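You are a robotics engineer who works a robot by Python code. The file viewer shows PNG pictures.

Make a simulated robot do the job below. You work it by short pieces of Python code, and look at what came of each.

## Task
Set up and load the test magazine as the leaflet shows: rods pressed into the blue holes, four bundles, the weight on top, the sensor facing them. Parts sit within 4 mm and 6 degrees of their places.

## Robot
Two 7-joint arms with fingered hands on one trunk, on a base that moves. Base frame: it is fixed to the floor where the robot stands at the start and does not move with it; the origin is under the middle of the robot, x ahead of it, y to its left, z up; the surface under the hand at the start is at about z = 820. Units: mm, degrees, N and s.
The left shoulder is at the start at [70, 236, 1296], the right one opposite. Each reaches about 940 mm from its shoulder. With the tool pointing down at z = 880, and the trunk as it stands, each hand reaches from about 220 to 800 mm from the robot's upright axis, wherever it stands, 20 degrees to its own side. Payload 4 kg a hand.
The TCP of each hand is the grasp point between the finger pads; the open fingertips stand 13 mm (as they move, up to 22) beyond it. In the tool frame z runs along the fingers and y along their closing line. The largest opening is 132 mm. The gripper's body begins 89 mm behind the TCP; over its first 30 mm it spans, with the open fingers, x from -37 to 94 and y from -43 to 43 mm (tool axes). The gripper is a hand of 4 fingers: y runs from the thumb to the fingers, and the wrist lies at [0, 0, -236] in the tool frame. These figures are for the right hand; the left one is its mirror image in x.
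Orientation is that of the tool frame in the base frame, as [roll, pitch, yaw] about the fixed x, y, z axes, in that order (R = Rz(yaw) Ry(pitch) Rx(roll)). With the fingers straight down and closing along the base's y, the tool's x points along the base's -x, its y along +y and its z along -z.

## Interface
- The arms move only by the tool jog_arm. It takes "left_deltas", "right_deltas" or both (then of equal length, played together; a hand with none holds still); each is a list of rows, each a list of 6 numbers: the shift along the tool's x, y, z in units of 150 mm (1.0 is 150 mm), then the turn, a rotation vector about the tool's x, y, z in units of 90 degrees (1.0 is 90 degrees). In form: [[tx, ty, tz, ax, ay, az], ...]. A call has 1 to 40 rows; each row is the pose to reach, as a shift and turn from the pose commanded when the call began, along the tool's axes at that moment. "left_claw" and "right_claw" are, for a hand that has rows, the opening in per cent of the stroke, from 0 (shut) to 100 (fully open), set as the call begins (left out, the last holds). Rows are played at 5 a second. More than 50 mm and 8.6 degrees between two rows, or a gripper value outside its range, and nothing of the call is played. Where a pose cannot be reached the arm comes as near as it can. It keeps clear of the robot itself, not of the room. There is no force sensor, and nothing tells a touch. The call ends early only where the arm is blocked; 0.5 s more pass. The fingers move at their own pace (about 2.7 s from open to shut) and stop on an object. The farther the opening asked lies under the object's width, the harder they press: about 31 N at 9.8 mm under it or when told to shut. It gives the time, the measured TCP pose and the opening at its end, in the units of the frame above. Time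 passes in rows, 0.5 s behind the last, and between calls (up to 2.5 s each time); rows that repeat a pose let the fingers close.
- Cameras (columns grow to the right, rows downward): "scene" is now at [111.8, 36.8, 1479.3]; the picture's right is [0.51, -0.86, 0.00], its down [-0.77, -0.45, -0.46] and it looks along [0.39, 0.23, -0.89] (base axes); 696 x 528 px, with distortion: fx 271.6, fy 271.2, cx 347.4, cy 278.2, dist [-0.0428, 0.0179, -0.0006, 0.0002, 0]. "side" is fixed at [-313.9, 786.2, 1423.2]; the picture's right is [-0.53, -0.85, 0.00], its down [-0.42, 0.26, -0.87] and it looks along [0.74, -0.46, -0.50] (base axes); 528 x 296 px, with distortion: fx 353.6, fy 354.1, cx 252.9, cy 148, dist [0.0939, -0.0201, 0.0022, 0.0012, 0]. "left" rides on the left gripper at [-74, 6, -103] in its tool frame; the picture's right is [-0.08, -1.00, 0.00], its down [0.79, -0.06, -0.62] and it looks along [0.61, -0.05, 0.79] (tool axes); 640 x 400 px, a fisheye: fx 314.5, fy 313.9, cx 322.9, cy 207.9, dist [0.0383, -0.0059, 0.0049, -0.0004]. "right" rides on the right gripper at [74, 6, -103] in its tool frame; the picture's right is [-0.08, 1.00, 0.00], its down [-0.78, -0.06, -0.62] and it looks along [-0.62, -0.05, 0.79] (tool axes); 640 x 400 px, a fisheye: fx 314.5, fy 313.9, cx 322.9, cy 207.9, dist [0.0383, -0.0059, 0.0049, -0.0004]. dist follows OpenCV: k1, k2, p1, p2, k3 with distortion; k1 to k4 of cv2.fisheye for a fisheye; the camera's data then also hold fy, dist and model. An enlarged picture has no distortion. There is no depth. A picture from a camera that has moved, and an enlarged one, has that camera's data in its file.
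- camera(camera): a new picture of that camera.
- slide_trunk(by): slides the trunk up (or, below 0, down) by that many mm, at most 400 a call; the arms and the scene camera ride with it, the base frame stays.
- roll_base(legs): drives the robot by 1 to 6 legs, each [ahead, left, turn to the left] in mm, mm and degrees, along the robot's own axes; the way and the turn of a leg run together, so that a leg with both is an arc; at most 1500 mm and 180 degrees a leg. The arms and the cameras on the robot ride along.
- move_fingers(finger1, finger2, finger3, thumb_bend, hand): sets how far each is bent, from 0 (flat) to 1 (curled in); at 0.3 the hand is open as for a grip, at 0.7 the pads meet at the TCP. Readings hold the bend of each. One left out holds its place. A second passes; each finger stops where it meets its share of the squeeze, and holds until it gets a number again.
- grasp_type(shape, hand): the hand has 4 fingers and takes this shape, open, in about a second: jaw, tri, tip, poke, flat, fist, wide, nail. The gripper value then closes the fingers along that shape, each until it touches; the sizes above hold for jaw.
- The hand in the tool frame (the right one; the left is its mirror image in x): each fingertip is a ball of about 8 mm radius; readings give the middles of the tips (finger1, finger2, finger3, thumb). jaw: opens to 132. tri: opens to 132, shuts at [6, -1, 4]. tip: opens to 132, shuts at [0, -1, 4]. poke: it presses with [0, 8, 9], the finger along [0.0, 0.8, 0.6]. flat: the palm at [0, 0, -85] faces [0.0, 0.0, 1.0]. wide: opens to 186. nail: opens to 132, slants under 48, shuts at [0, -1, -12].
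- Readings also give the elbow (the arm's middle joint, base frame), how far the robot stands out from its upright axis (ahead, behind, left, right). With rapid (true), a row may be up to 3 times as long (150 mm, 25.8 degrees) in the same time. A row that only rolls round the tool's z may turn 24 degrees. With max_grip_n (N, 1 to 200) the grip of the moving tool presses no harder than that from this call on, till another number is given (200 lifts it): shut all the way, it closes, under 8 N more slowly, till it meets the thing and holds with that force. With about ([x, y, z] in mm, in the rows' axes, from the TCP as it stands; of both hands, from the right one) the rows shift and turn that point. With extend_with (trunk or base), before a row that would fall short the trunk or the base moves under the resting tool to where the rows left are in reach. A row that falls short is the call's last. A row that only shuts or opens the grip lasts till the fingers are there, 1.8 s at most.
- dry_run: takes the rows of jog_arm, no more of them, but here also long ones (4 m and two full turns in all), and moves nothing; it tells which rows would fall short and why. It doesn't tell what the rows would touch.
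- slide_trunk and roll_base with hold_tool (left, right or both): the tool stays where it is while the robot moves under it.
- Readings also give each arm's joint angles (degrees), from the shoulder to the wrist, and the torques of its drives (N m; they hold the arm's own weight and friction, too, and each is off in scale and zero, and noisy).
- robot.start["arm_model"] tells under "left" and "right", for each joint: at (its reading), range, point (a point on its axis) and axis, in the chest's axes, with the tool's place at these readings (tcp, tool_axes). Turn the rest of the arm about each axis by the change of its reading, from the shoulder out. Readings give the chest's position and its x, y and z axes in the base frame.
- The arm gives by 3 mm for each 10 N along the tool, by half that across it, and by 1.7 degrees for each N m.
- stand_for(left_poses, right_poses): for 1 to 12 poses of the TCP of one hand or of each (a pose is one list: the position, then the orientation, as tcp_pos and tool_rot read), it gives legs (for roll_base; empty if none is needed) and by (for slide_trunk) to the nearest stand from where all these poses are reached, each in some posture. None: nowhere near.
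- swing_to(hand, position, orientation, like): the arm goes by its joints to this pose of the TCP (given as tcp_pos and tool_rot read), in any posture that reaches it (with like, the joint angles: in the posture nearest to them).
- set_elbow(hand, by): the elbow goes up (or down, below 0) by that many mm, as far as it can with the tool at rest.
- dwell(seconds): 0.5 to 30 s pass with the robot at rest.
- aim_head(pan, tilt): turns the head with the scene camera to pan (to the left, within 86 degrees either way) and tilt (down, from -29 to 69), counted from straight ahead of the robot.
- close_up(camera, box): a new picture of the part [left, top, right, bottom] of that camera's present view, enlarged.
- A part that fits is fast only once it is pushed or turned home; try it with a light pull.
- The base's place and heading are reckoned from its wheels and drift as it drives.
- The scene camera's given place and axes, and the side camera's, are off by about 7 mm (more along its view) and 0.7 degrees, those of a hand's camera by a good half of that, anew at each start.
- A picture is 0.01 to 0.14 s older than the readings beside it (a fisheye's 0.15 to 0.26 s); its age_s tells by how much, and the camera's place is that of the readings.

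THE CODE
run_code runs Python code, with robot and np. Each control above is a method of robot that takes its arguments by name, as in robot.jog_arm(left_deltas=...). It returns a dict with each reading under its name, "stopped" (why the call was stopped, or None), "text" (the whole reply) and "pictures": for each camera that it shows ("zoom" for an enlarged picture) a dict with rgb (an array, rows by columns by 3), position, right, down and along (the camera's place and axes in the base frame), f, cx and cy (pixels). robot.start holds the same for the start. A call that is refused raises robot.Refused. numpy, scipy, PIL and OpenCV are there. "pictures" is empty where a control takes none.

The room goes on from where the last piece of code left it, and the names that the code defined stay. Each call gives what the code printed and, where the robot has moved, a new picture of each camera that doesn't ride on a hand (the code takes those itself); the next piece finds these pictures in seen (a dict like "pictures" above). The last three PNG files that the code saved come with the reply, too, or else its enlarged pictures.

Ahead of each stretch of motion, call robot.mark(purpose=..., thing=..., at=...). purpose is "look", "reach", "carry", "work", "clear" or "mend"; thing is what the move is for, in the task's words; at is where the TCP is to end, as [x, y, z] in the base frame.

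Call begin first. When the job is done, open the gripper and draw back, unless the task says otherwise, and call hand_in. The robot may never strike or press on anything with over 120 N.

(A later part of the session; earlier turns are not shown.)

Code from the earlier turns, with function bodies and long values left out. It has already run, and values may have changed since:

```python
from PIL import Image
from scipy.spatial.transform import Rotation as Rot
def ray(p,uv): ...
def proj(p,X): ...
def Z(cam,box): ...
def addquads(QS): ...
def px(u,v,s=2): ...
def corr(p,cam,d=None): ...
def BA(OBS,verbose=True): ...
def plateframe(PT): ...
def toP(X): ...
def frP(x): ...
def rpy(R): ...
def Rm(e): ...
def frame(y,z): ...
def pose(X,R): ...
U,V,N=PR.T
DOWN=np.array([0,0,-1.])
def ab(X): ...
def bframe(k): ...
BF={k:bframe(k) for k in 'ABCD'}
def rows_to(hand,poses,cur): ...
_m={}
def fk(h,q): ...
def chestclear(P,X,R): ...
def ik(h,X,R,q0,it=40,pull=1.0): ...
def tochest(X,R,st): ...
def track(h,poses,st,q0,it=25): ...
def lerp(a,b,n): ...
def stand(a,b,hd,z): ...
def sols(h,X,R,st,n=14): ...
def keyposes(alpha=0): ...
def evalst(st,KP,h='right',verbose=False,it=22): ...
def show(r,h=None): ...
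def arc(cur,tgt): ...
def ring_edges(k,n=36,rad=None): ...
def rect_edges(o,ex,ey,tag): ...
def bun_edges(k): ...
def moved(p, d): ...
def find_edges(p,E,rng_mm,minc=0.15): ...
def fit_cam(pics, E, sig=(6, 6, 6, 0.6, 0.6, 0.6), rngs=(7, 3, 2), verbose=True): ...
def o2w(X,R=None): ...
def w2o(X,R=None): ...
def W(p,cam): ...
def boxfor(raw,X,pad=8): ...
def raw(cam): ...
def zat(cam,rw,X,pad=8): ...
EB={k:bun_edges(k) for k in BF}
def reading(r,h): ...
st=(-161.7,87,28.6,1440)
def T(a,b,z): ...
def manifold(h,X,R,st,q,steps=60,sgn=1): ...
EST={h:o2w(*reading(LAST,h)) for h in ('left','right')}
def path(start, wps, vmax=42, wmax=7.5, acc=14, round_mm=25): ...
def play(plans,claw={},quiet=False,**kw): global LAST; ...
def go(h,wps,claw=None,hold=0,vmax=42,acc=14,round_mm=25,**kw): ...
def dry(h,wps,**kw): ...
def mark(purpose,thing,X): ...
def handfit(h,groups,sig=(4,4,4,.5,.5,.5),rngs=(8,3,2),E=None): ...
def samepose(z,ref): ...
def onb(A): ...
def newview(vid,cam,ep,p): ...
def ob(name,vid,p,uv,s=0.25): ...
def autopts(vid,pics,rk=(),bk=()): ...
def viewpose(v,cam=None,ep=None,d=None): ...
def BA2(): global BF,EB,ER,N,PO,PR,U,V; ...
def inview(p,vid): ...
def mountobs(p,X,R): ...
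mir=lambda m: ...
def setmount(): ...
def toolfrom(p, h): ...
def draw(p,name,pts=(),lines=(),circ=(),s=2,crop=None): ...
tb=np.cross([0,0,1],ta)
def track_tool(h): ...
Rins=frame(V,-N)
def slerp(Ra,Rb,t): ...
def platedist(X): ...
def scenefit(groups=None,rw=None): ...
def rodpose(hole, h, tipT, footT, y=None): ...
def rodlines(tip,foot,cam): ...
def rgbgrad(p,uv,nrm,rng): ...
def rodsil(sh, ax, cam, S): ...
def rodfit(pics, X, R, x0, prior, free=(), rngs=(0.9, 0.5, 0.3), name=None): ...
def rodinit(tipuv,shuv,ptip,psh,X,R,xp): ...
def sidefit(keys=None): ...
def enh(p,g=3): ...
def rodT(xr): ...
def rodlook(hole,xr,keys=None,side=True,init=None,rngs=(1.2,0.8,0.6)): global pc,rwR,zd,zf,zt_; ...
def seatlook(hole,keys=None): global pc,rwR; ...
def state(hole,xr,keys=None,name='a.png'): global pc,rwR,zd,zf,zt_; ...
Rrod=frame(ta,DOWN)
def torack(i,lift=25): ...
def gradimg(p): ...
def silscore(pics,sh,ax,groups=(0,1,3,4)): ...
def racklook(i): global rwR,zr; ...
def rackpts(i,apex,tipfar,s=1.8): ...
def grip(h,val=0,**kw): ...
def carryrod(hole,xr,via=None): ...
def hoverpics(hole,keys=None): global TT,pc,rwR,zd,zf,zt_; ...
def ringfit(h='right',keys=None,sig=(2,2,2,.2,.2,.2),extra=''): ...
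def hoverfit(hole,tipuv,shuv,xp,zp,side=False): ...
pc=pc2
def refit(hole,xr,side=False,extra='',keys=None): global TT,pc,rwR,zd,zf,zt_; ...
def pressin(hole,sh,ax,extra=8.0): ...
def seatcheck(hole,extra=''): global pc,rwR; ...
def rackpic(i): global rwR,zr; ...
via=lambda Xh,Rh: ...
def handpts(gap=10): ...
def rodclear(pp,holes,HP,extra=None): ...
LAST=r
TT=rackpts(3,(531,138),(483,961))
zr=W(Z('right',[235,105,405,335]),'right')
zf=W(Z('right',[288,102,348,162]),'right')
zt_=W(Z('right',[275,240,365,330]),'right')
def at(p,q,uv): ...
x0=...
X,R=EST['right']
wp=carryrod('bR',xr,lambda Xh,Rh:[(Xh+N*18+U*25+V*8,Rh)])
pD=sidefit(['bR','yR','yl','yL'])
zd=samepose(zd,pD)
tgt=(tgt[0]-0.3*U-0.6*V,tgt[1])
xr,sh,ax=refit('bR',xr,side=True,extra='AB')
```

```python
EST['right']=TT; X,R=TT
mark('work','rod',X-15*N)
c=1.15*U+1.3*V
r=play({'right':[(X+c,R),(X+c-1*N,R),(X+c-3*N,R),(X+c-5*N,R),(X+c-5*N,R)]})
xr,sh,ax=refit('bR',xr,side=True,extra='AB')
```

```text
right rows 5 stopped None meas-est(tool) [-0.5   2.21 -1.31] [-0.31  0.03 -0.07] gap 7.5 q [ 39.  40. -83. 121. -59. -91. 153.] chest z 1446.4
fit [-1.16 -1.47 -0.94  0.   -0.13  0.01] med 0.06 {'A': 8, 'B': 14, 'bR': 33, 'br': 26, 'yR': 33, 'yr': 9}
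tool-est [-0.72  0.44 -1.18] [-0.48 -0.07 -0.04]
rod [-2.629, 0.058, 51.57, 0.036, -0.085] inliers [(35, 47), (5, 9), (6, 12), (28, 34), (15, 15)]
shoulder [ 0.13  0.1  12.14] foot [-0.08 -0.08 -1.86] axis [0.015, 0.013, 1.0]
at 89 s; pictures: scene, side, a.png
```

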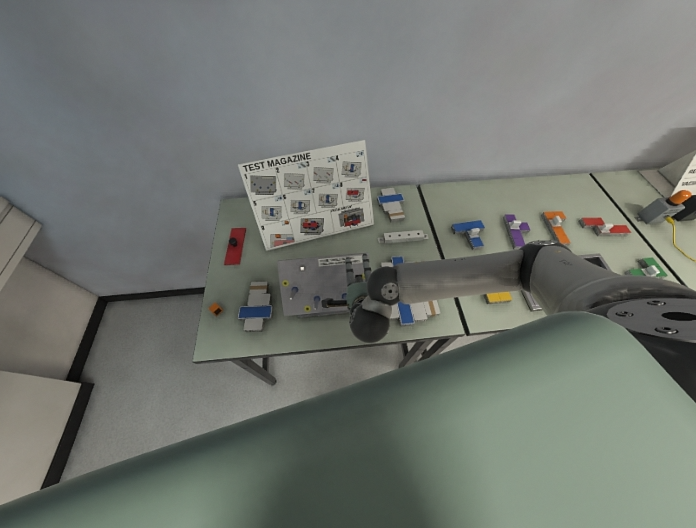

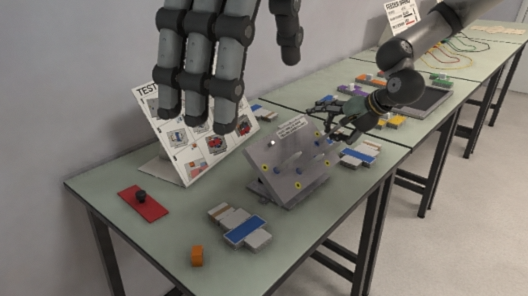

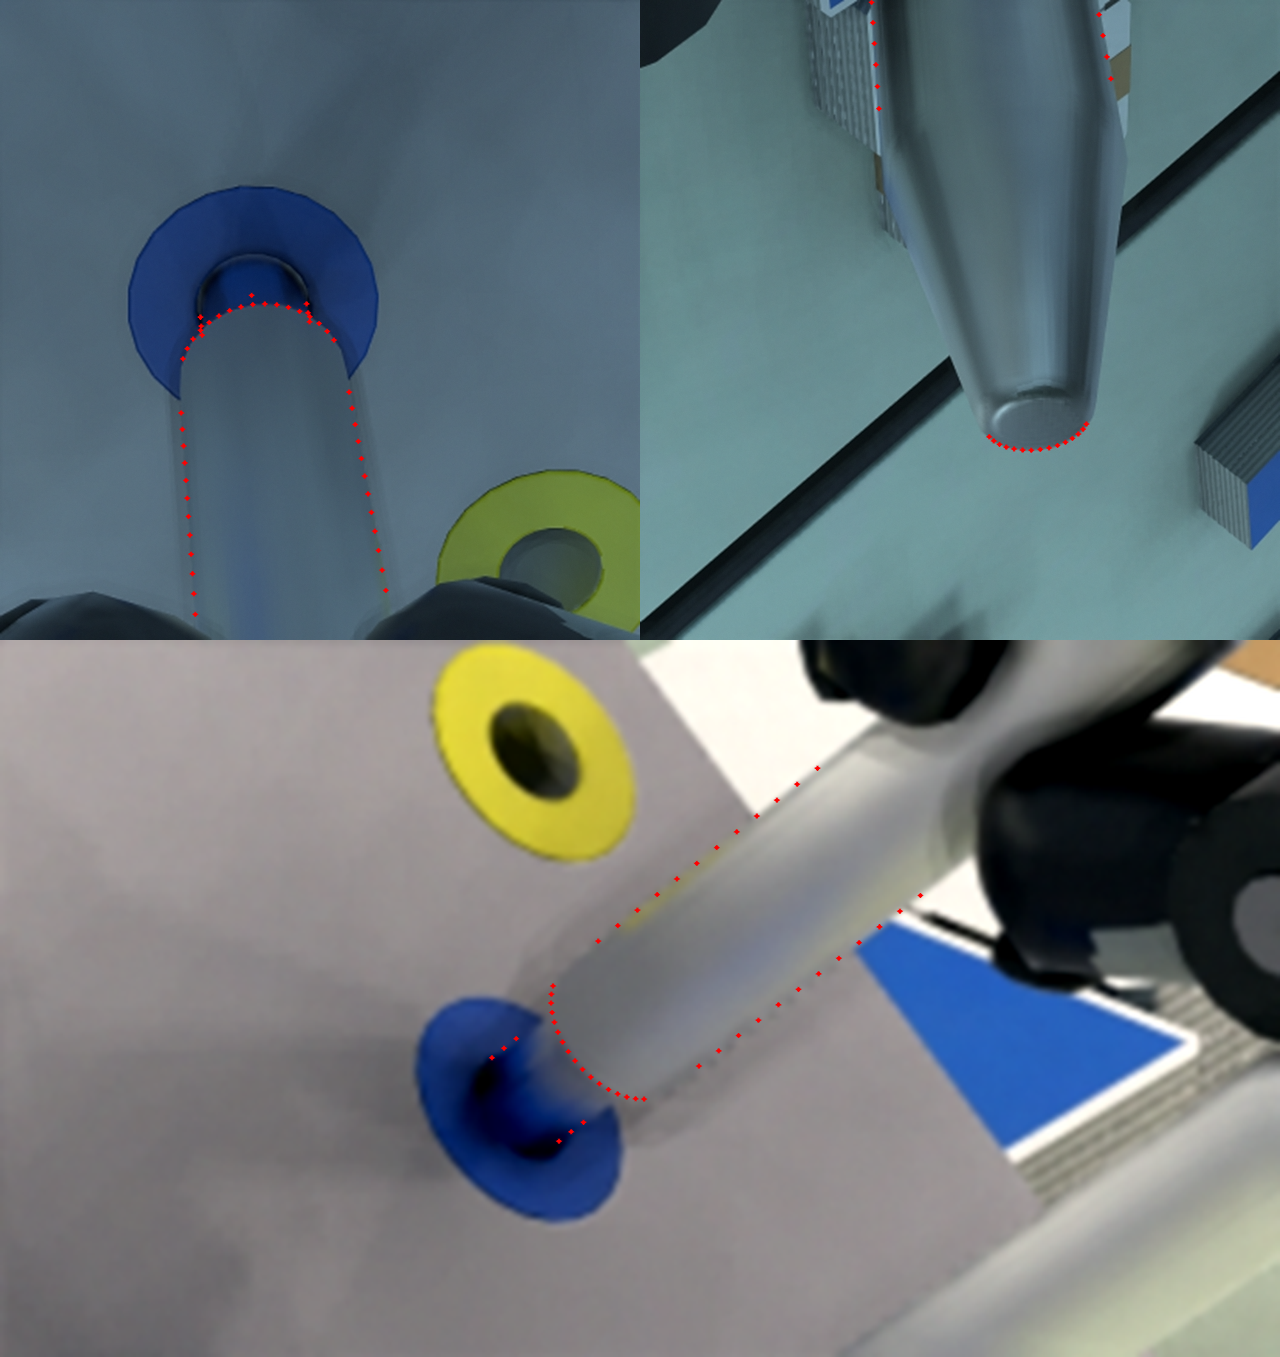

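```python
X,R=EST['right']=TT; c=-0.8*V+0.2*U
r=play({'right':[(X+c*min(1,d/8)-d*N,R) for d in (3,7,11,14.5,17.5,19.5,20.5)]}); print(r['right_joint torques'])
T1,im1=seatcheck('bR','AB'); Image.fromarray(im1).save('a.png')
```

```text
right rows 7 stopped None meas-est(tool) [-0.07  0.63 -7.25] [-0.24  0.23 -0.04] gap 8.0 q [ 49.  40. -97. 118. -49. -87. 152.] chest z 1445.7
[14.84, 6.54, 5.07, -1.04, 0.74, 0.0, -0.16]
fit [ 0.56 -1.12  0.05 -0.03 -0.01 -0.  ] med 0.07 {'A': 14, 'B': 20, 'bR': 32, 'br': 25, 'yR': 14, 'yr': 12}
tool-est [ 1.13  0.16 -6.79] tool [-2.93 -0.72 50.1 ]
at 90 s; pictures: scene, side, a.png
```

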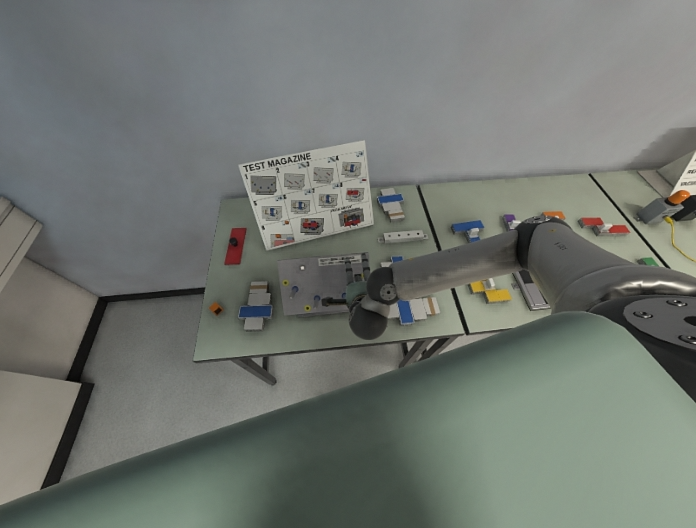

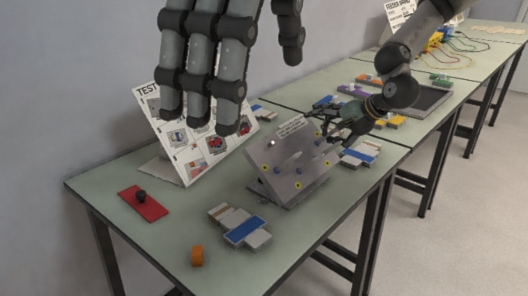

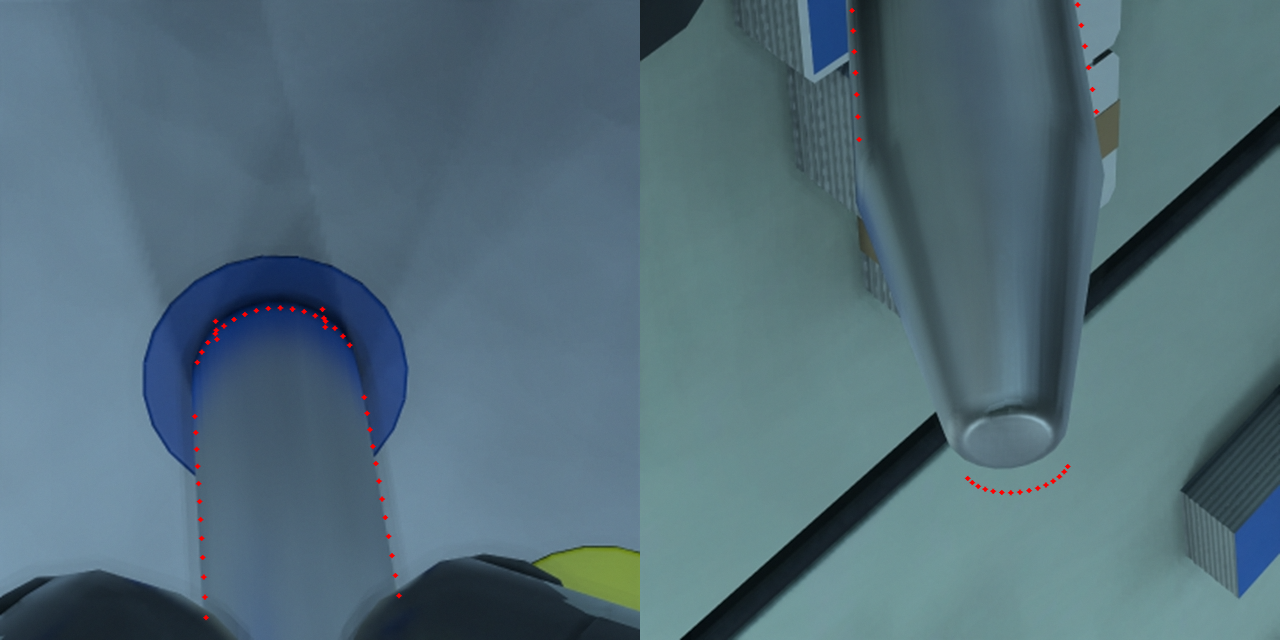

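```python
X,R=EST['right']
r=play({'right':[(X+d*N-0.5*V*d/11,R) for d in (4.5,9,11)]}); print(r['right_joint torques'])
T2,im2=seatcheck('bR','AB'); Image.fromarray(np.vstack([im1,im2])).save('a.png')
X,R=EST['right']; X=X-3*N
def Rz(d): return Rot.from_euler('z',d,degrees=True).as_matrix()
def bgrasp(k,dz=0): return BF[k][0]+[0,0,-2+dz],frame(BF[k][1],DOWN)
for k in 'AB':
  GA=bgrasp(k,45)
  for sg in (1,-1):
    R1=Rz(sg*50)@slerp(R,Rrod,0.4); R2=Rz(sg*120)@Rrod
    wp=[(X+U*45+N*15,R),(frP([190,45,80]),R1),(GA[0]+[0,0,45],R2),GA]
    print(k,sg,end=' '); dry('right',wp)
    o=track('right',path((X,R),wp),st,np.array(LAST['right_joint angles']),8); print([(x[0].round().tolist(),round(x[1])) for x in o[3::6]+o[-1:]])
```

```text
right rows 3 stopped None meas-est(tool) [1.43 2.02 3.14] [0.07 0.02 0.04] gap 7.3 q [ 47.  40. -94. 120. -49. -88. 150.] chest z 1444.6
[16.17, 3.65, 5.82, 7.01, 0.85, -0.92, -0.12]
fit [-0.89 -1.56  0.01  0.06 -0.07  0.04] med 0.08 {'A': 14, 'B': 19, 'bR': 30, 'br': 26, 'yR': 13, 'yr': 10}
tool-est [1.19 1.11 3.3 ] tool [-2.79  0.44 51.1 ]
A 1 28 every row is in reach
[([91.0, 42.0, -147.0, 130.0, -8.0, -68.0, 135.0], 28), ([80.0, 75.0, -117.0, 125.0, -33.0, -23.0, 81.0], 0), ([76.0, 65.0, -111.0, 115.0, -52.0, -16.0, 50.0], 0), ([76.0, 56.0, -115.0, 109.0, -58.0, -19.0, 14.0], 0), ([72.0, 54.0, -115.0, 105.0, -54.0, -20.0, -29.0], 0), ([71.0, 54.0, -114.0, 105.0, -54.0, -20.0, -31.0], 0)]
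A -1 28 every row is in reach
[([20.0, 49.0, -63.0, 126.0, -25.0, -91.0, 119.0], 0), ([-0.0, 28.0, -28.0, 121.0, 3.0, -111.0, 98.0], 0), ([-7.0, 16.0, -10.0, 116.0, 19.0, -109.0, 106.0], 0), ([-8.0, 9.0, -3.0, 111.0, 34.0, -105.0, 127.0], 0), ([-7.0, 10.0, -7.0, 105.0, 50.0, -102.0, 151.0], 0), ([-7.0, 10.0, -7.0, 105.0, 50.0, -102.0, 151.0], 0)]
B 1 28 every row is in reach
[([91.0, 43.0, -147.0, 130.0, -7.0, -68.0, 133.0], 30), ([80.0, 73.0, -117.0, 123.0, -34.0, -21.0, 81.0], 0), ([81.0, 56.0, -112.0, 95.0, -53.0, -4.0, 41.0], 0), ([81.0, 43.0, -118.0, 78.0, -56.0, 0.0, -3.0], 0), ([77.0, 41.0, -117.0, 73.0, -53.0, 0.0, -40.0], 0), ([77.0, 41.0, -117.0, 73.0, -53.0, 0.0, -40.0], 0)]
B -1 29 every row is in reach
[([20.0, 49.0, -64.0, 126.0, -25.0, -91.0, 120.0], 0), ([1.0, 28.0, -28.0, 119.0, 2.0, -110.0, 96.0], 0), ([9.0, 13.0, -7.0, 98.0, 16.0, -107.0, 100.0], 0), ([16.0, 7.0, 3.0, 82.0, 31.0, -101.0, 118.0], 0), ([19.0, 5.0, 1.0, 74.0, 50.0, -96.0, 142.0], 0), ([19.0, 5.0, 1.0, 74.0, 51.0, -95.0, 142.0], 0)]
at 91 s; pictures: scene, side, a.png
```

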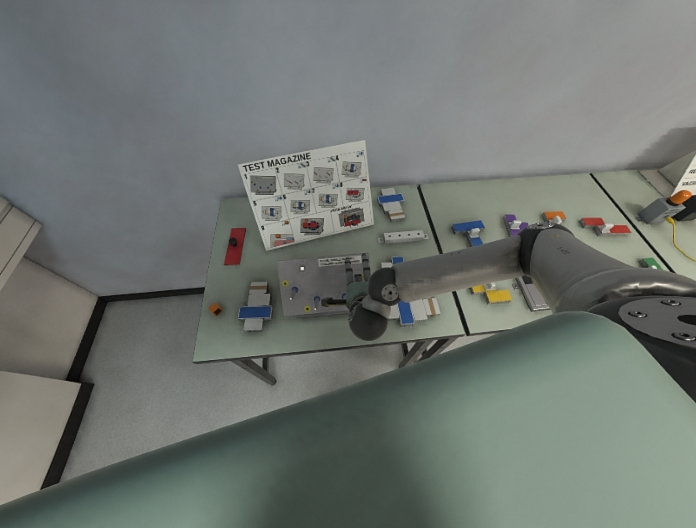

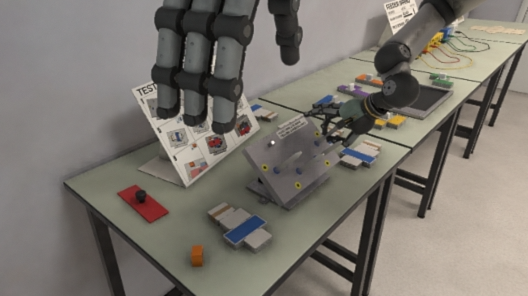

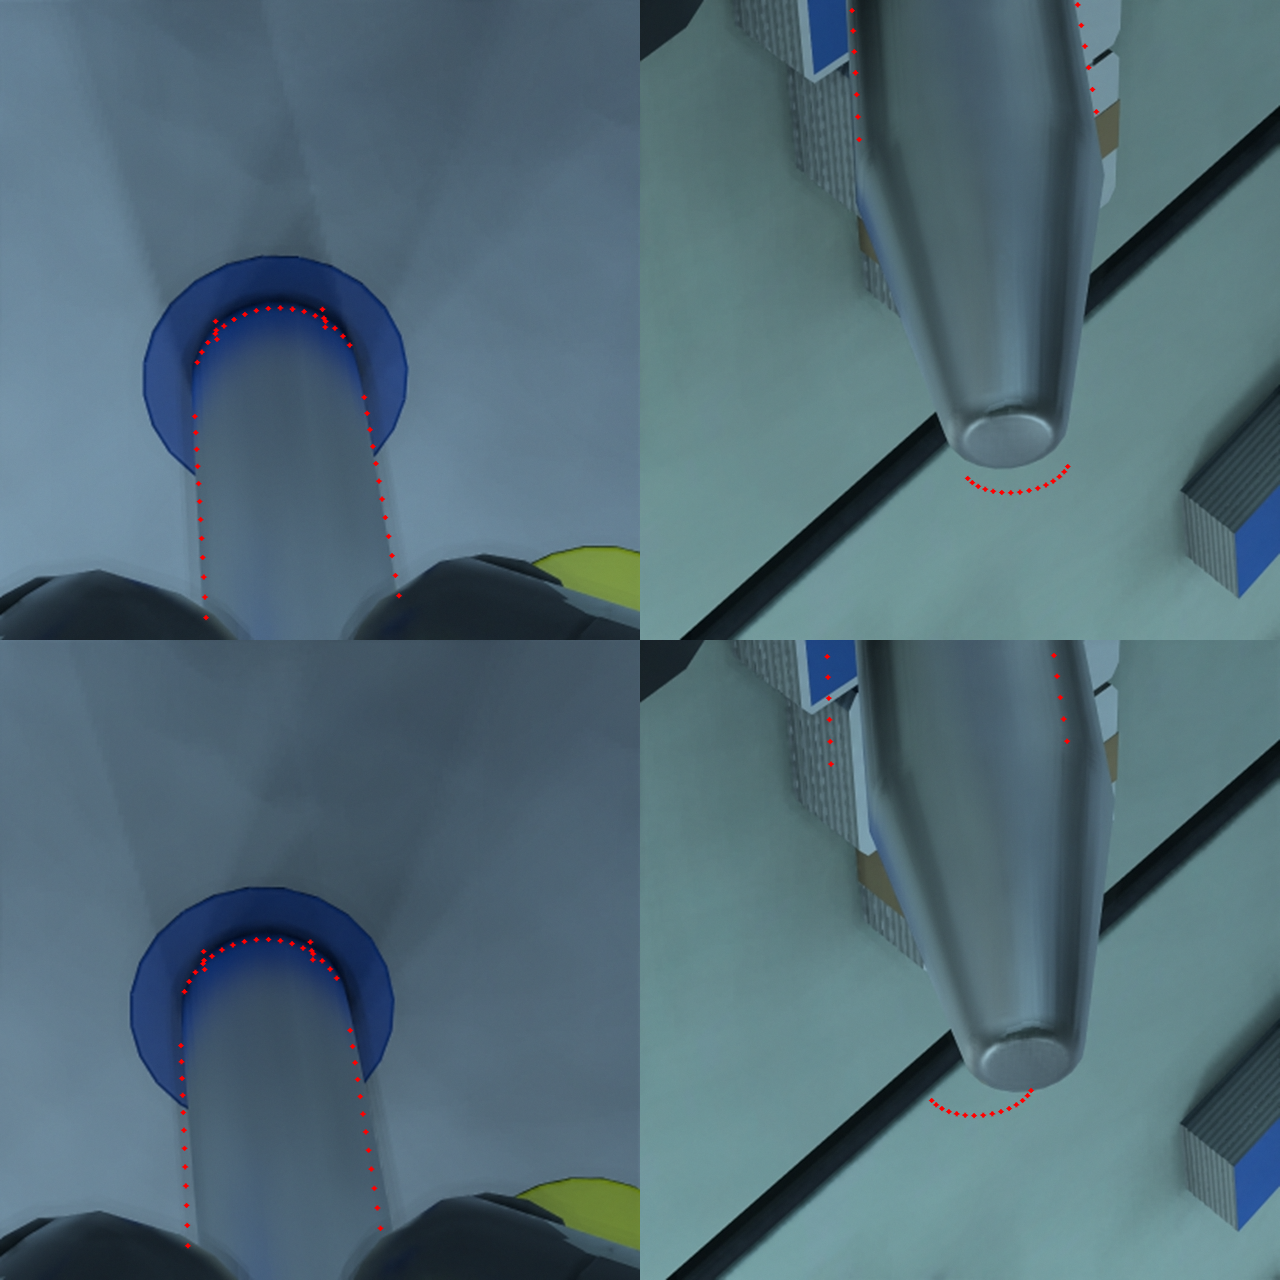

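```python
BU,BV=12.9,34.3
def bplace(nb,dv=0,du=0): return frP([BU+du,BV+dv,nb+16]),frame(V,-N)
def drysub(h,start,wps,step=2):
    p=path(start,wps); p=p[step-1::step]+p[-1:]
    t=robot.dry_run(**{h+'_deltas':rows_to(h,p,EST[h])})['text'].split('\n')[0]; print(len(p),t[:400])
for k in 'AB':
  GA=bgrasp(k,45)
  for sg in (1,-1):
    R1=Rz(sg*50)@slerp(R,Rrod,0.4); R2=Rz(sg*120)@Rrod
    out=[(X+U*45+N*15,R),(frP([190,45,80]),R1),(GA[0]+[0,0,45],R2),GA,bgrasp(k)]
    back=[GA,(GA[0]+[0,0,110]-10*tb,R2),(frP([205,50,140]),R1),(frP([100,36,148]),Rins),bplace(118),bplace(3)]
    print(k,sg,end=' '); drysub('right',(X,R),out+back,2)
```

```text
A 1 30 right hand would fall short: row 26, 27, 28, 29 (row 26: joint 4, 5, 7 at its end (1 is at the shoulder); short by 13.0 mm and 6.0 degrees; another posture of the arm reaches the last pose; with extend_with the robot looks for a place from which the rows are in reach)
A -1 30 right hand would fall short: row 19, 20, 21, 22, 23, 24 (row 19: joint 6 at its end (1 is at the shoulder); short by 15.0 mm and 13.0 degrees; another posture of the arm reaches the last pose; with extend_with the robot looks for a place from which the rows are in reach)
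B 1 30 right hand would fall short: row 26, 27, 28 (row 26: joint 4, 5, 7 at its end (1 is at the shoulder); short by 30.0 mm and 14.0 degrees; another posture of the arm reaches the last pose; with extend_with the robot looks for a place from which the rows are in reach)
B -1 31 right hand would fall short: row 21, 22, 23, 24 (row 21: joint 6 at its end (1 is at the shoulder); short by 17.0 mm and 7.0 degrees; another posture of the arm reaches the last pose; with extend_with the robot looks for a place from which the rows are in reach)
at 91 s; pictures: scene, side
```

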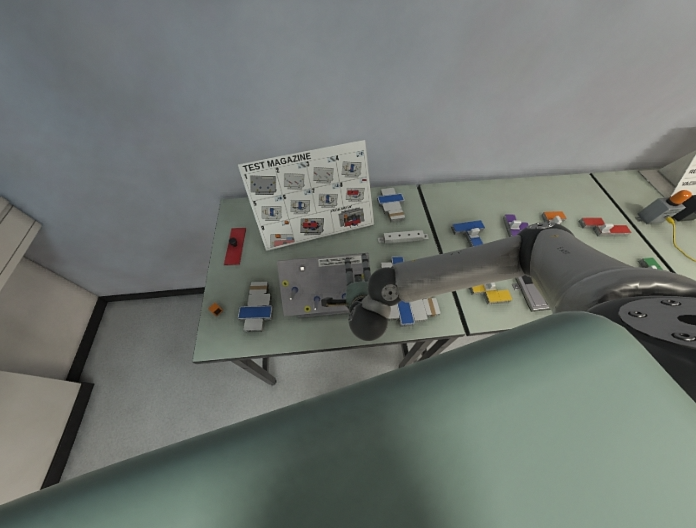

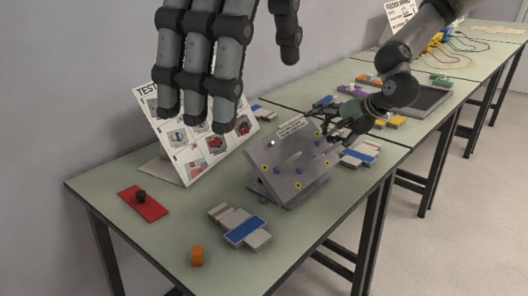

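```python
TILT=np.degrees(np.arccos(N[2]))
def Rt(tau,psi): return Rot.from_rotvec(U*np.radians(TILT*tau)).as_matrix()@Rz(psi)@Rrod
print(np.degrees(Rot.from_matrix(Rt(1,0)@Rins.T).magnitude()))
OUT=np.array([(-110,28),(-66,28),(-64,42),(-22,42),(-21,52),(21,52),(21,28),(60.3,28),(60.3,-28),(21,-28),(21,-52),(-21,-52),(-21,-28),(-110,-28),(-110,28)],float)
def bunpts():
    P=np.vstack([a+(b-a)*t for a,b in zip(OUT[:-1],OUT[1:]) for t in np.linspace(0,1,6)[:-1,None]])
    return np.vstack([np.c_[-P[:,0],P[:,1],np.full(len(P),z_),np.zeros(len(P))] for z_ in (-2,16)])
BP=bunpts(); RODS=['bl','br','bL','bR']
def clear(pp,HP,others=''):
    a=rodclear(pp,RODS,HP); out=[]
    for (X,R),c in zip(pp,a):
        P=X+HP[:,:3]@R.T; zmin=(P[:,2]-HP[:,3]).min()-819.5; out.append(c+(round(zmin),))
    return out
def toA(X,R,k): 
    GA=bgrasp(k,45)
    return [(X+U*45+N*12,R),(frP([200,50,72]),Rt(0.65,-50)),(GA[0]+[0,0,30],Rt(0.2,-125)),GA]
def fromA(k,nb=118):
    G,R=bgrasp(k)
    return [(G+[0,0,25],R,16),(G+[0,0,85]-22*tb,Rt(0.35,-150)),((G*0.4+0.6*frP([250,50,120]))+[0,0,50]-12*tb,Rt(0.75,-80)),(frP([225,42,142]),Rt(0.97,-20)),(frP([130,37,146]),Rins),bplace(nb+6,1),bplace(nb,1)]
for k in 'AB':
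    out=toA(X,R,k); back=fromA(k); print(k,end=' '); drysub('right',(X,R),out+[bgrasp(k)]+back+[bplace(3)],2)
    print(clear(path((X,R),out),handpts(42)))
    pp=path(bgrasp(k),back); print(len(pp),clear(pp,np.vstack([handpts(104),BP])))
    o=track('right',pp,st,np.array([-7,10,-7,105,50,-102,151.]),8); print([(x[0].round().tolist(),round(x[1])) for x in o[3::4]])
```

```text
0.019959570892386074
A 31 right hand would fall short: row 22, 23, 24, 27, 28, 29 (row 22: the arm would meet the robot's body; short by 11.0 mm and 12.0 degrees; another posture of the arm reaches the last pose; with extend_with the robot looks for a place from which the rows are in reach)
[(16, 39, 105), (18, 46, 111), (35, 50, 116), (47, 51, 121), (48, 55, 125), (51, 61, 129), (53, 69, 134), (58, 74, 138), (62, 79, 142), (62, 77, 137), (61, 74, 131), (61, 71, 125), (62, 67, 119), (64, 64, 111), (67, 61, 103), (71, 59, 95), (75, 58, 88), (81, 59, 81), (87, 61, 74), (92, 63, 69), (91, 65, 66), (91, 67, 63), (92, 71, 59), (94, 76, 56), (97, 82, 53), (100, 84, 50), (103, 81, 48), (103, 80, 47)]
31 [(103, 47, 13), (103, 46, 26), (102, 47, 34), (103, 50, 44), (105, 54, 54), (108, 61, 65), (111, 69, 74), (105, 74, 79), (98, 72, 84), (92, 73, 90), (87, 76, 97), (83, 80, 103), (80, 87, 110), (79, 94, 118), (79, 102, 124), (81, 108, 130), (82, 101, 134), (85, 97, 137), (89, 96, 141), (94, 99, 145), (79, 103, 150), (64, 110, 156), (51, 116, 161), (40, 123, 164), (23, 126, 163), (26, 128, 161), (26, 129, 160), (23, 128, 158), (21, 126, 156), (18, 124, 154), (13, 118, 150)]
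[([-11.0, 7.0, -4.0, 110.0, 48.0, -95.0, 138.0], 0), ([-18.0, 4.0, 1.0, 122.0, 40.0, -89.0, 113.0], 0), ([-23.0, 5.0, 1.0, 130.0, 33.0, -84.0, 92.0], 0), ([-24.0, -13.0, 11.0, 136.0, 26.0, -79.0, 49.0], 0), ([-33.0, -2.0, 4.0, 140.0, 17.0, -73.0, 42.0], 0), ([-35.0, 30.0, -16.0, 144.0, 40.0, -69.0, 27.0], 0), ([-21.0, -9.0, -37.0, 136.0, 84.0, -47.0, -58.0], 1)]
B 32 right hand would fall short: row 29 (row 29: the arm would meet the robot's body; short by 63.0 mm and 0.0 degrees; another posture of the arm reaches the last pose; with extend_with the robot looks for a place from which the rows are in reach)
[(16, 39, 105), (18, 45, 110), (34, 50, 116), (47, 51, 120), (48, 54, 125), (50, 61, 129), (53, 68, 133), (57, 74, 138), (62, 78, 141), (62, 73, 138), (63, 64, 132), (66, 54, 127), (72, 46, 120), (78, 42, 113), (87, 40, 105), (97, 40, 97), (108, 45, 90), (121, 53, 83), (136, 65, 76), (147, 73, 71), (148, 71, 67), (150, 71, 64), (151, 72, 61), (145, 74, 58), (139, 77, 55), (133, 79, 52), (128, 79, 49), (125, 77, 48), (124, 77, 47)]
32 [(124, 76, 12), (123, 77, 26), (124, 81, 32), (125, 85, 41), (128, 88, 51), (133, 87, 60), (135, 83, 69), (130, 79, 76), (124, 77, 81), (121, 72, 87), (122, 63, 93), (125, 57, 99), (116, 54, 106), (107, 56, 113), (100, 63, 120), (95, 72, 126), (91, 83, 131), (86, 91, 134), (83, 83, 138), (84, 79, 141), (88, 82, 146), (91, 90, 151), (71, 101, 157), (53, 112, 162), (39, 122, 164), (22, 126, 162), (27, 128, 161), (26, 129, 159), (23, 128, 158), (21, 126, 156), (18, 124, 154), (13, 118, 150)]
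[([15.0, 4.0, 4.0, 80.0, 45.0, -91.0, 134.0], 0), ([6.0, 2.0, 9.0, 98.0, 32.0, -89.0, 115.0], 0), ([-5.0, 3.0, 7.0, 113.0, 22.0, -87.0, 99.0], 0), ([-13.0, -6.0, 14.0, 126.0, 11.0, -83.0, 72.0], 0), ([-24.0, -5.0, 11.0, 135.0, 4.0, -77.0, 54.0], 0), ([-36.0, 31.0, -8.0, 142.0, 18.0, -71.0, 53.0], 0), ([-23.0, -5.0, -32.0, 140.0, 82.0, -52.0, -57.0], 0), ([-18.0, -15.0, -42.0, 125.0, 84.0, -40.0, -54.0], 3)]
at 91 s; pictures: scene, side
```

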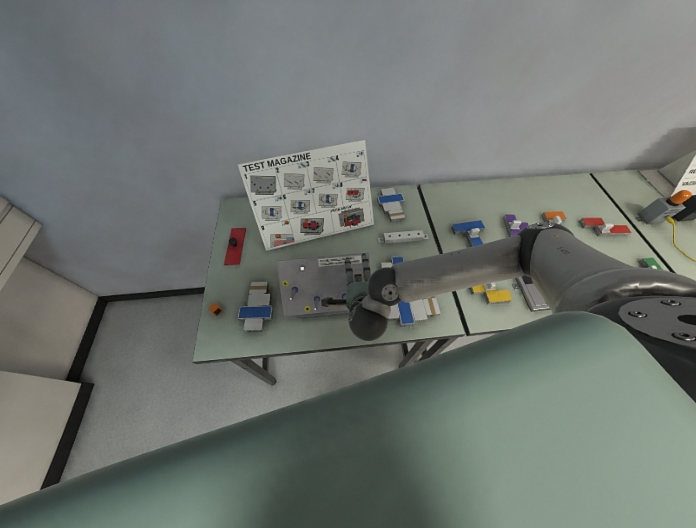

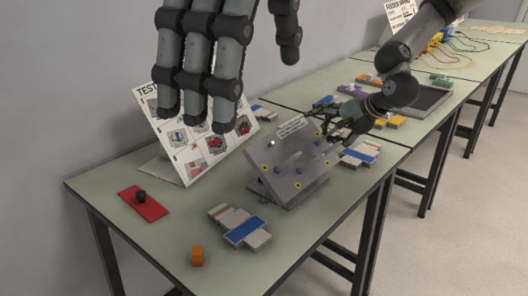

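```python
def margins(X,R,stt,q0=(20,25,-45,120,0,-100,80)):
    q,e,mg,cl,P=ik('right',*tochest(X,R,stt),np.array(q0,float),30); rg=_m['right'][7]
    return q,e,np.minimum(q-rg[:,0],rg[:,1]-q)[:6].min(),cl
stc=(-161.7,87,28.6,1445)
for stt in (stc,stand(-185,130,12,1445)):
  print(stt)
  for u_ in (220,150,80,13):
    for v_ in (35,90,150):
        s=''
        for tau in (0.6,0.8,1.0):
            q,e,mg,cl=margins(frP([u_,v_,136]),Rt(tau,0),stt); s+=f' | t{tau} e{e:3.0f} j3 {q[2]:4.0f} j4 {q[3]:4.0f} j5 {q[4]:4.0f} j6 {q[5]:4.0f} cl{cl:4.0f}'
        print(u_,v_,s)
```

```text
(-161.7, 87, 28.6, 1445)
220 35  | t0.6 e  0 j3   -6 j4  141 j5   25 j6  -91 cl  95 | t0.8 e  0 j3   -5 j4  142 j5   18 j6  -77 cl  99 | t1.0 e  0 j3 -100 j4  141 j5   80 j6  -68 cl 116
220 90  | t0.6 e  0 j3   -3 j4  139 j5   22 j6 -100 cl  94 | t0.8 e  0 j3   -5 j4  141 j5   24 j6  -88 cl  99 | t1.0 e  0 j3   -3 j4  143 j5    4 j6  -74 cl 129
220 150  | t0.6 e  0 j3    0 j4  135 j5   17 j6 -108 cl  90 | t0.8 e  0 j3   -2 j4  138 j5   20 j6  -97 cl  95 | t1.0 e  0 j3   -3 j4  141 j5   20 j6  -85 cl  98
150 35  | t0.6 e  0 j3  -22 j4  139 j5   10 j6  -94 cl 106 | t0.8 e  0 j3  -36 j4  140 j5    3 j6  -86 cl 107 | t1.0 e  0 j3  -74 j4  140 j5  -33 j6  -86 cl  93
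150 90  | t0.6 e  0 j3  -16 j4  137 j5   10 j6 -102 cl 112 | t0.8 e  0 j3  -23 j4  139 j5    8 j6  -92 cl 118 | t1.0 e  0 j3  -43 j4  141 j5   -4 j6  -85 cl 117
150 150  | t0.6 e  0 j3  -12 j4  133 j5   10 j6 -109 cl  96 | t0.8 e  0 j3  -16 j4  136 j5    8 j6  -99 cl 117 | t1.0 e  0 j3  -23 j4  139 j5    6 j6  -90 cl 137
80 35  | t0.6 e  0 j3  -37 j4  134 j5    2 j6 -100 cl 106 | t0.8 e  0 j3  -52 j4  135 j5   -6 j6  -95 cl 106 | t1.0 e  0 j3  -75 j4  135 j5  -20 j6  -95 cl  91
80 90  | t0.6 e  0 j3  -29 j4  132 j5    4 j6 -105 cl 112 | t0.8 e  0 j3  -39 j4  135 j5   -1 j6  -99 cl 119 | t1.0 e  0 j3  -57 j4  136 j5  -10 j6  -95 cl 115
80 150  | t0.6 e  0 j3  -24 j4  129 j5    5 j6 -111 cl  93 | t0.8 e  0 j3  -30 j4  132 j5    1 j6 -103 cl 119 | t1.0 e  0 j3  -41 j4  134 j5   -3 j6  -97 cl 139
13 35  | t0.6 e  0 j3  -48 j4  127 j5   -1 j6 -104 cl 107 | t0.8 e  0 j3  -61 j4  129 j5   -7 j6 -101 cl 112 | t1.0 e  0 j3  -79 j4  129 j5  -14 j6 -101 cl 103
13 90  | t0.6 e  0 j3  -41 j4  126 j5    1 j6 -108 cl  99 | t0.8 e  0 j3  -50 j4  128 j5   -4 j6 -103 cl 121 | t1.0 e  0 j3  -66 j4  129 j5  -10 j6 -101 cl 125
13 150  | t0.6 e  0 j3  -35 j4  122 j5    4 j6 -112 cl  83 | t0.8 e  0 j3  -41 j4  125 j5   -1 j6 -106 cl 106 | t1.0 e  0 j3  -53 j4  127 j5   -6 j6 -102 cl 135
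(np.float64(-214.45359913671712), np.float64(71.65649877930298), 28.6, 1445)
220 35  | t0.6 e  0 j3   -0 j4  133 j5   19 j6  -94 cl  77 | t0.8 e  0 j3    3 j4  136 j5    9 j6  -81 cl  64 | t1.0 e  0 j3  -19 j4  136 j5   -2 j6  -69 cl 164
220 90  | t0.6 e  0 j3    2 j4  130 j5   16 j6 -101 cl  80 | t0.8 e  0 j3    2 j4  133 j5   15 j6  -90 cl  76 | t1.0 e  0 j3    6 j4  135 j5   -6 j6  -77 cl  74
220 150  | t0.6 e  0 j3    3 j4  125 j5   13 j6 -107 cl  79 | t0.8 e  0 j3    3 j4  129 j5   14 j6  -97 cl  78 | t1.0 e  0 j3    5 j4  132 j5    8 j6  -85 cl  71
150 35  | t0.6 e  0 j3  -14 j4  131 j5    8 j6  -96 cl 104 | t0.8 e  0 j3  -21 j4  134 j5    4 j6  -86 cl 138 | t1.0 e  0 j3  -58 j4  134 j5   -6 j6  -80 cl 140
150 90  | t0.6 e  0 j3  -11 j4  129 j5    8 j6 -102 cl  92 | t0.8 e  0 j3  -14 j4  132 j5    5 j6  -92 cl 114 | t1.0 e  0 j3  -26 j4  133 j5    1 j6  -83 cl 156
150 150  | t0.6 e  0 j3   -8 j4  124 j5    8 j6 -107 cl  82 | t0.8 e  0 j3  -10 j4  128 j5    5 j6  -98 cl  96 | t1.0 e  0 j3  -14 j4  130 j5    1 j6  -88 cl 124
80 35  | t0.6 e  0 j3  -28 j4  127 j5    2 j6  -99 cl 112 | t0.8 e  0 j3  -40 j4  129 j5   -2 j6  -92 cl 139 | t1.0 e  0 j3  -65 j4  130 j5  -12 j6  -89 cl 139
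80 90  | t0.6 e  0 j3  -24 j4  124 j5    4 j6 -104 cl  94 | t0.8 e  0 j3  -30 j4  127 j5   -0 j6  -96 cl 124 | t1.0 e  0 j3  -45 j4  129 j5   -5 j6  -90 cl 156
80 150  | t0.6 e  0 j3  -20 j4  120 j5    5 j6 -108 cl  81 | t0.8 e  0 j3  -24 j4  123 j5    1 j6 -100 cl 100 | t1.0 e  0 j3  -32 j4  126 j5   -3 j6  -93 cl 134
13 35  | t0.6 e  0 j3  -40 j4  121 j5   -0 j6 -102 cl 101 | t0.8 e  0 j3  -52 j4  123 j5   -5 j6  -97 cl 130 | t1.0 e  0 j3  -70 j4  124 j5  -11 j6  -95 cl 146
13 90  | t0.6 e  0 j3  -34 j4  118 j5    2 j6 -105 cl  85 | t0.8 e  0 j3  -42 j4  121 j5   -3 j6 -100 cl 112 | t1.0 e  0 j3  -57 j4  123 j5   -7 j6  -96 cl 143
13 150  | t0.6 e  0 j3  -30 j4  114 j5    4 j6 -109 cl  74 | t0.8 e  0 j3  -35 j4  117 j5   -1 j6 -102 cl  94 | t1.0 e  0 j3  -45 j4  120 j5   -6 j6  -97 cl 124
at 91 s; pictures: none, as the robot has not moved
```

```python
def fromA(k,nb=118):
    G,R=bgrasp(k); M=frP([225,130,118])
    return [(G+[0,0,25],R,16),(G*0.72+M*0.28+[0,0,22]-8*tb,Rt(0.22,-150)),(M,Rt(0.6,-62)),(frP([145,108,141]),Rt(0.78,-18)),(frP([65,66,144]),Rt(0.93,0)),bplace(nb+7,5),bplace(nb,1)]
for k in 'AB':
    out=toA(X,R,k); back=fromA(k); print(k,end=' '); drysub('right',(X,R),out+[bgrasp(k)]+back+[bplace(3)],2)
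    pp=path(bgrasp(k),back); print(len(pp),clear(pp,np.vstack([handpts(104),BP])))
    o=track('right',pp,stc,np.array([-7,10,-7,105,50,-102,151.]),8); print([(x[0].round().tolist(),round(x[1])) for x in o[3::4]])
```

```text
A 31 every row is in reach
30 [(103, 47, 12), (103, 46, 26), (99, 45, 35), (94, 44, 47), (92, 44, 60), (90, 48, 73), (90, 53, 85), (90, 53, 95), (87, 51, 105), (83, 52, 116), (79, 56, 127), (77, 62, 138), (75, 71, 149), (74, 79, 160), (74, 87, 171), (76, 93, 181), (79, 100, 192), (85, 106, 203), (85, 108, 210), (75, 105, 210), (67, 106, 211), (62, 109, 212), (58, 113, 213), (51, 118, 213), (38, 121, 208), (26, 122, 196), (26, 124, 183), (22, 125, 169), (18, 124, 158), (13, 118, 150)]
[([-8.0, 8.0, -5.0, 107.0, 48.0, -97.0, 139.0], 0), ([-11.0, 11.0, -5.0, 117.0, 38.0, -98.0, 121.0], 0), ([-10.0, 15.0, -6.0, 124.0, 28.0, -100.0, 105.0], 0), ([-9.0, 14.0, -3.0, 130.0, 22.0, -102.0, 80.0], 0), ([-9.0, 14.0, -4.0, 135.0, 19.0, -101.0, 56.0], 0), ([-10.0, 25.0, -18.0, 139.0, 9.0, -97.0, 54.0], 0), ([19.0, 36.0, -61.0, 133.0, -23.0, -100.0, 99.0], 0)]
B 31 every row is in reach
30 [(124, 76, 13), (122, 77, 26), (119, 78, 35), (114, 76, 46), (113, 73, 57), (111, 65, 69), (107, 57, 81), (102, 55, 91), (99, 55, 102), (99, 45, 112), (101, 38, 123), (104, 37, 135), (105, 43, 146), (99, 54, 158), (94, 68, 168), (90, 80, 179), (86, 90, 190), (87, 103, 201), (86, 108, 209), (77, 105, 210), (68, 106, 211), (62, 109, 212), (58, 113, 213), (52, 117, 213), (40, 121, 209), (26, 122, 197), (27, 124, 184), (22, 125, 170), (18, 124, 159), (13, 118, 150)]
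[([14.0, 4.0, 2.0, 81.0, 45.0, -93.0, 135.0], 0), ([5.0, 7.0, 1.0, 100.0, 35.0, -97.0, 118.0], 0), ([-1.0, 11.0, -2.0, 114.0, 26.0, -100.0, 103.0], 0), ([-6.0, 11.0, -0.0, 126.0, 19.0, -101.0, 81.0], 0), ([-9.0, 12.0, -2.0, 135.0, 16.0, -102.0, 57.0], 0), ([-10.0, 23.0, -16.0, 139.0, 7.0, -97.0, 54.0], 0), ([18.0, 36.0, -59.0, 133.0, -24.0, -100.0, 99.0], 0)]
at 91 s; pictures: scene, side
```

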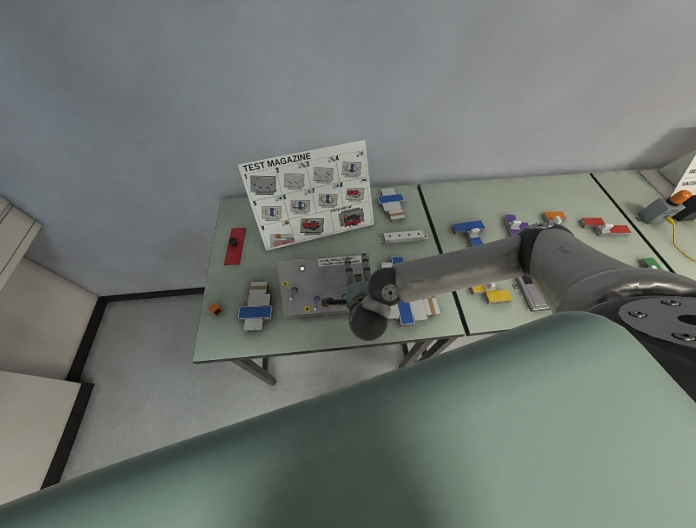

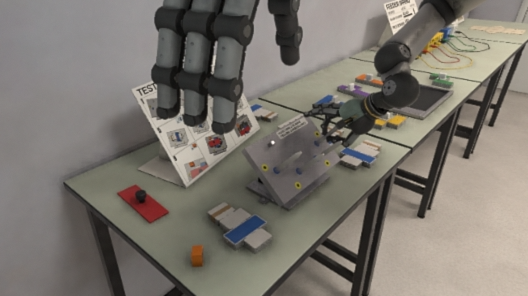

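```python
X,R=EST['right']
mark('clear','rod',X+U*45+N*12)
r=play({'right':[(X-3*N,R)]*3},{'right':32})
X,R=EST['right']; wp=toA(X,R,'A')
mark('reach','bundle',bgrasp('A')[0])
r=go('right',wp,claw=100)
r=robot.grasp_type(shape='jaw',hand='right'); LAST=r; print(r['right_fingertips'])
def bunlook(h,k,others=''):
    global rwH,pc
    rwH,pc=ringfit(h,keys=[k][:0] or ['yR','yr'] if False else None,extra=k+others) if False else handbun(h,k+others)
    X,R=toolfrom(pc,h); E=EST[h]; print('tool-est',E[1].T@(X-E[0]),np.degrees(Rot.from_matrix(E[1].T@R).as_rotvec())); return X,R
def handbun(h,ks,sig=(3,3,3,.15,.15,.15)):
    rw=raw(h); zs=[W(zat(h,rw,[e[0] for e in EB[k]],14),h) for k in ks]; E=sum([EB[k] for k in ks],[])
    d=fit_cam(zs,E,sig=sig,rngs=(7,3,1.6)); return rw,moved(W(rw,h),d)
def rect_edges(o,ex,ey,tag):
    E=[]
    for s in (1,-1):
        for t in np.linspace(-44,44,14): E.append((o+s*18.85*ex+t*ey,s*ex,'blue',tag))
        for t in np.linspace(-14,14,8): E.append((o+s*49.75*ey+t*ex,s*ey,'blue',tag))
    return E
EB={k:bun_edges(k) for k in BF}
TT=bunlook('right','A')
def outl(o,ex,ey,dz=0): return o+np.outer(OUT[:,0],ex)+np.outer(OUT[:,1],ey)+dz*np.cross(ex,ey)
def dense(P,n=8): return np.vstack([a+(b-a)*t for a,b in zip(P[:-1],P[1:]) for t in np.linspace(0,1,n)[:,None]])
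o,ey=BF['A']; ex=np.cross(ey,[0,0,1]); X,R=TT
draw(pc,'a.png',lines=[dense(outl(o,ex,ey)),dense(outl(o,ex,ey,-18))],circ=[(X+R@np.array(f),8) for f in r['right_fingertips']]);
```

```text
right rows 3 stopped None meas-est(tool) [1.42 1.43 1.88] [0.07 0.09 0.11] gap 18.7 q [ 48.  40. -95. 119. -49. -88. 151.] chest z 1446.0
right rows 28 stopped None meas-est(tool) [-2.34 -1.87 -0.13] [ 0.   -0.3   0.09] gap 132.1 q [-10.   3.   3. 107.  25. -98. 165.] chest z 1447.0
[[23.0, 75.5, 5.2], [0.6, 73.7, 5.3], [-23.3, 73.1, 6.6], [-0.3, -75.9, 4.0]]
fit [-0.71 -0.3  -0.67  0.01 -0.03  0.08] med 0.01 {'A': 44}
tool-est [-1.03 -2.29  2.27] [-0.01 -0.28  0.13]
at 100 s; pictures: scene, side, a.png
```

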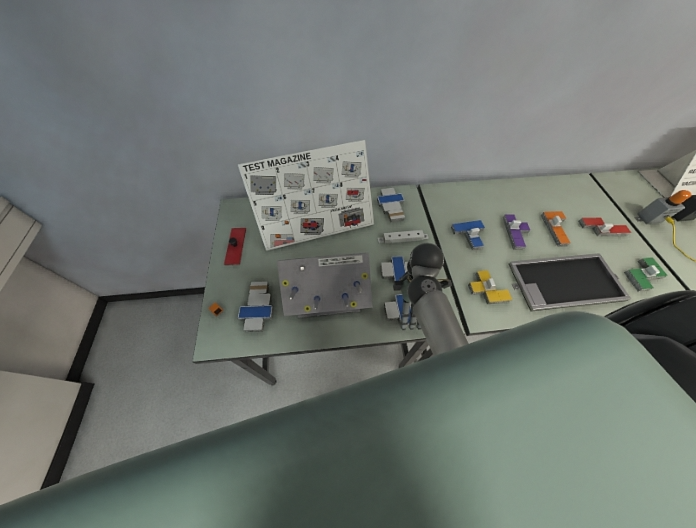

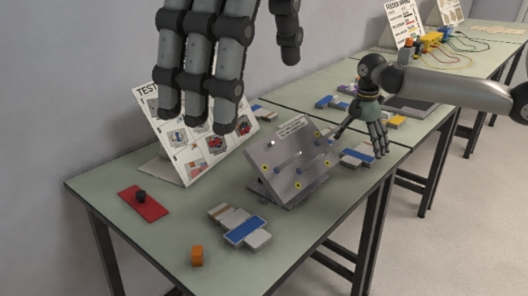

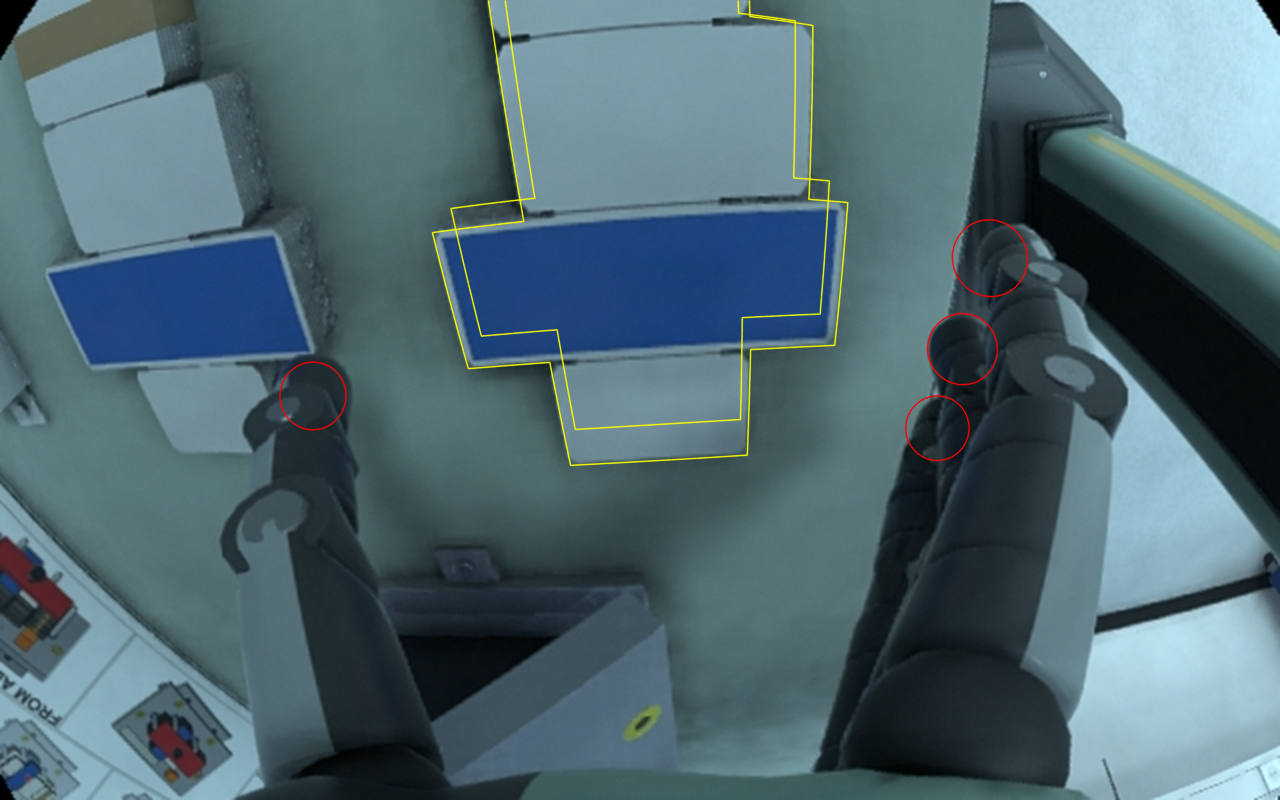

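```python
EST['right']=TT; G=bgrasp('A'); G=(G[0]+0.4*G[1][:,1],G[1])
r=go('right',[(G[0]+[0,0,22],G[1]),G+(10,)],claw=92,hold=2); print(r['right_fingertips'])
TT=bunlook('right','A'); X,R=TT; print('bundle in tool',R.T@(BF['A'][0]-X),np.degrees(Rot.from_matrix(G[1].T@R).as_rotvec()))
draw(pc,'a.png',lines=[dense(outl(o,ex,ey)),dense(outl(o,ex,ey,-18))],circ=[(X+R@np.array(f),8) for f in r['right_fingertips']]);
```

```text
right rows 6 stopped None meas-est(tool) [-0.88 -0.9  -1.94] [-0.   -0.3  -0.01] gap 120.6 q [ -9.  -0.   4. 100.  31. -91. 157.] chest z 1447.0
[[22.7, 68.0, 4.8], [0.1, 68.0, 5.2], [-22.3, 68.4, 4.7], [-0.1, -70.3, 3.9]]
fit [-2.03  0.72  0.22  0.02  0.02  0.01] med 0.01 {'A': 44}
tool-est [ 0.45  0.63 -1.22] [ 0.01 -0.34  0.09]
bundle in tool [-0.46 -1.03 -0.78] [ 0.01 -0.34  0.09]
at 101 s; pictures: scene, side, a.png
```

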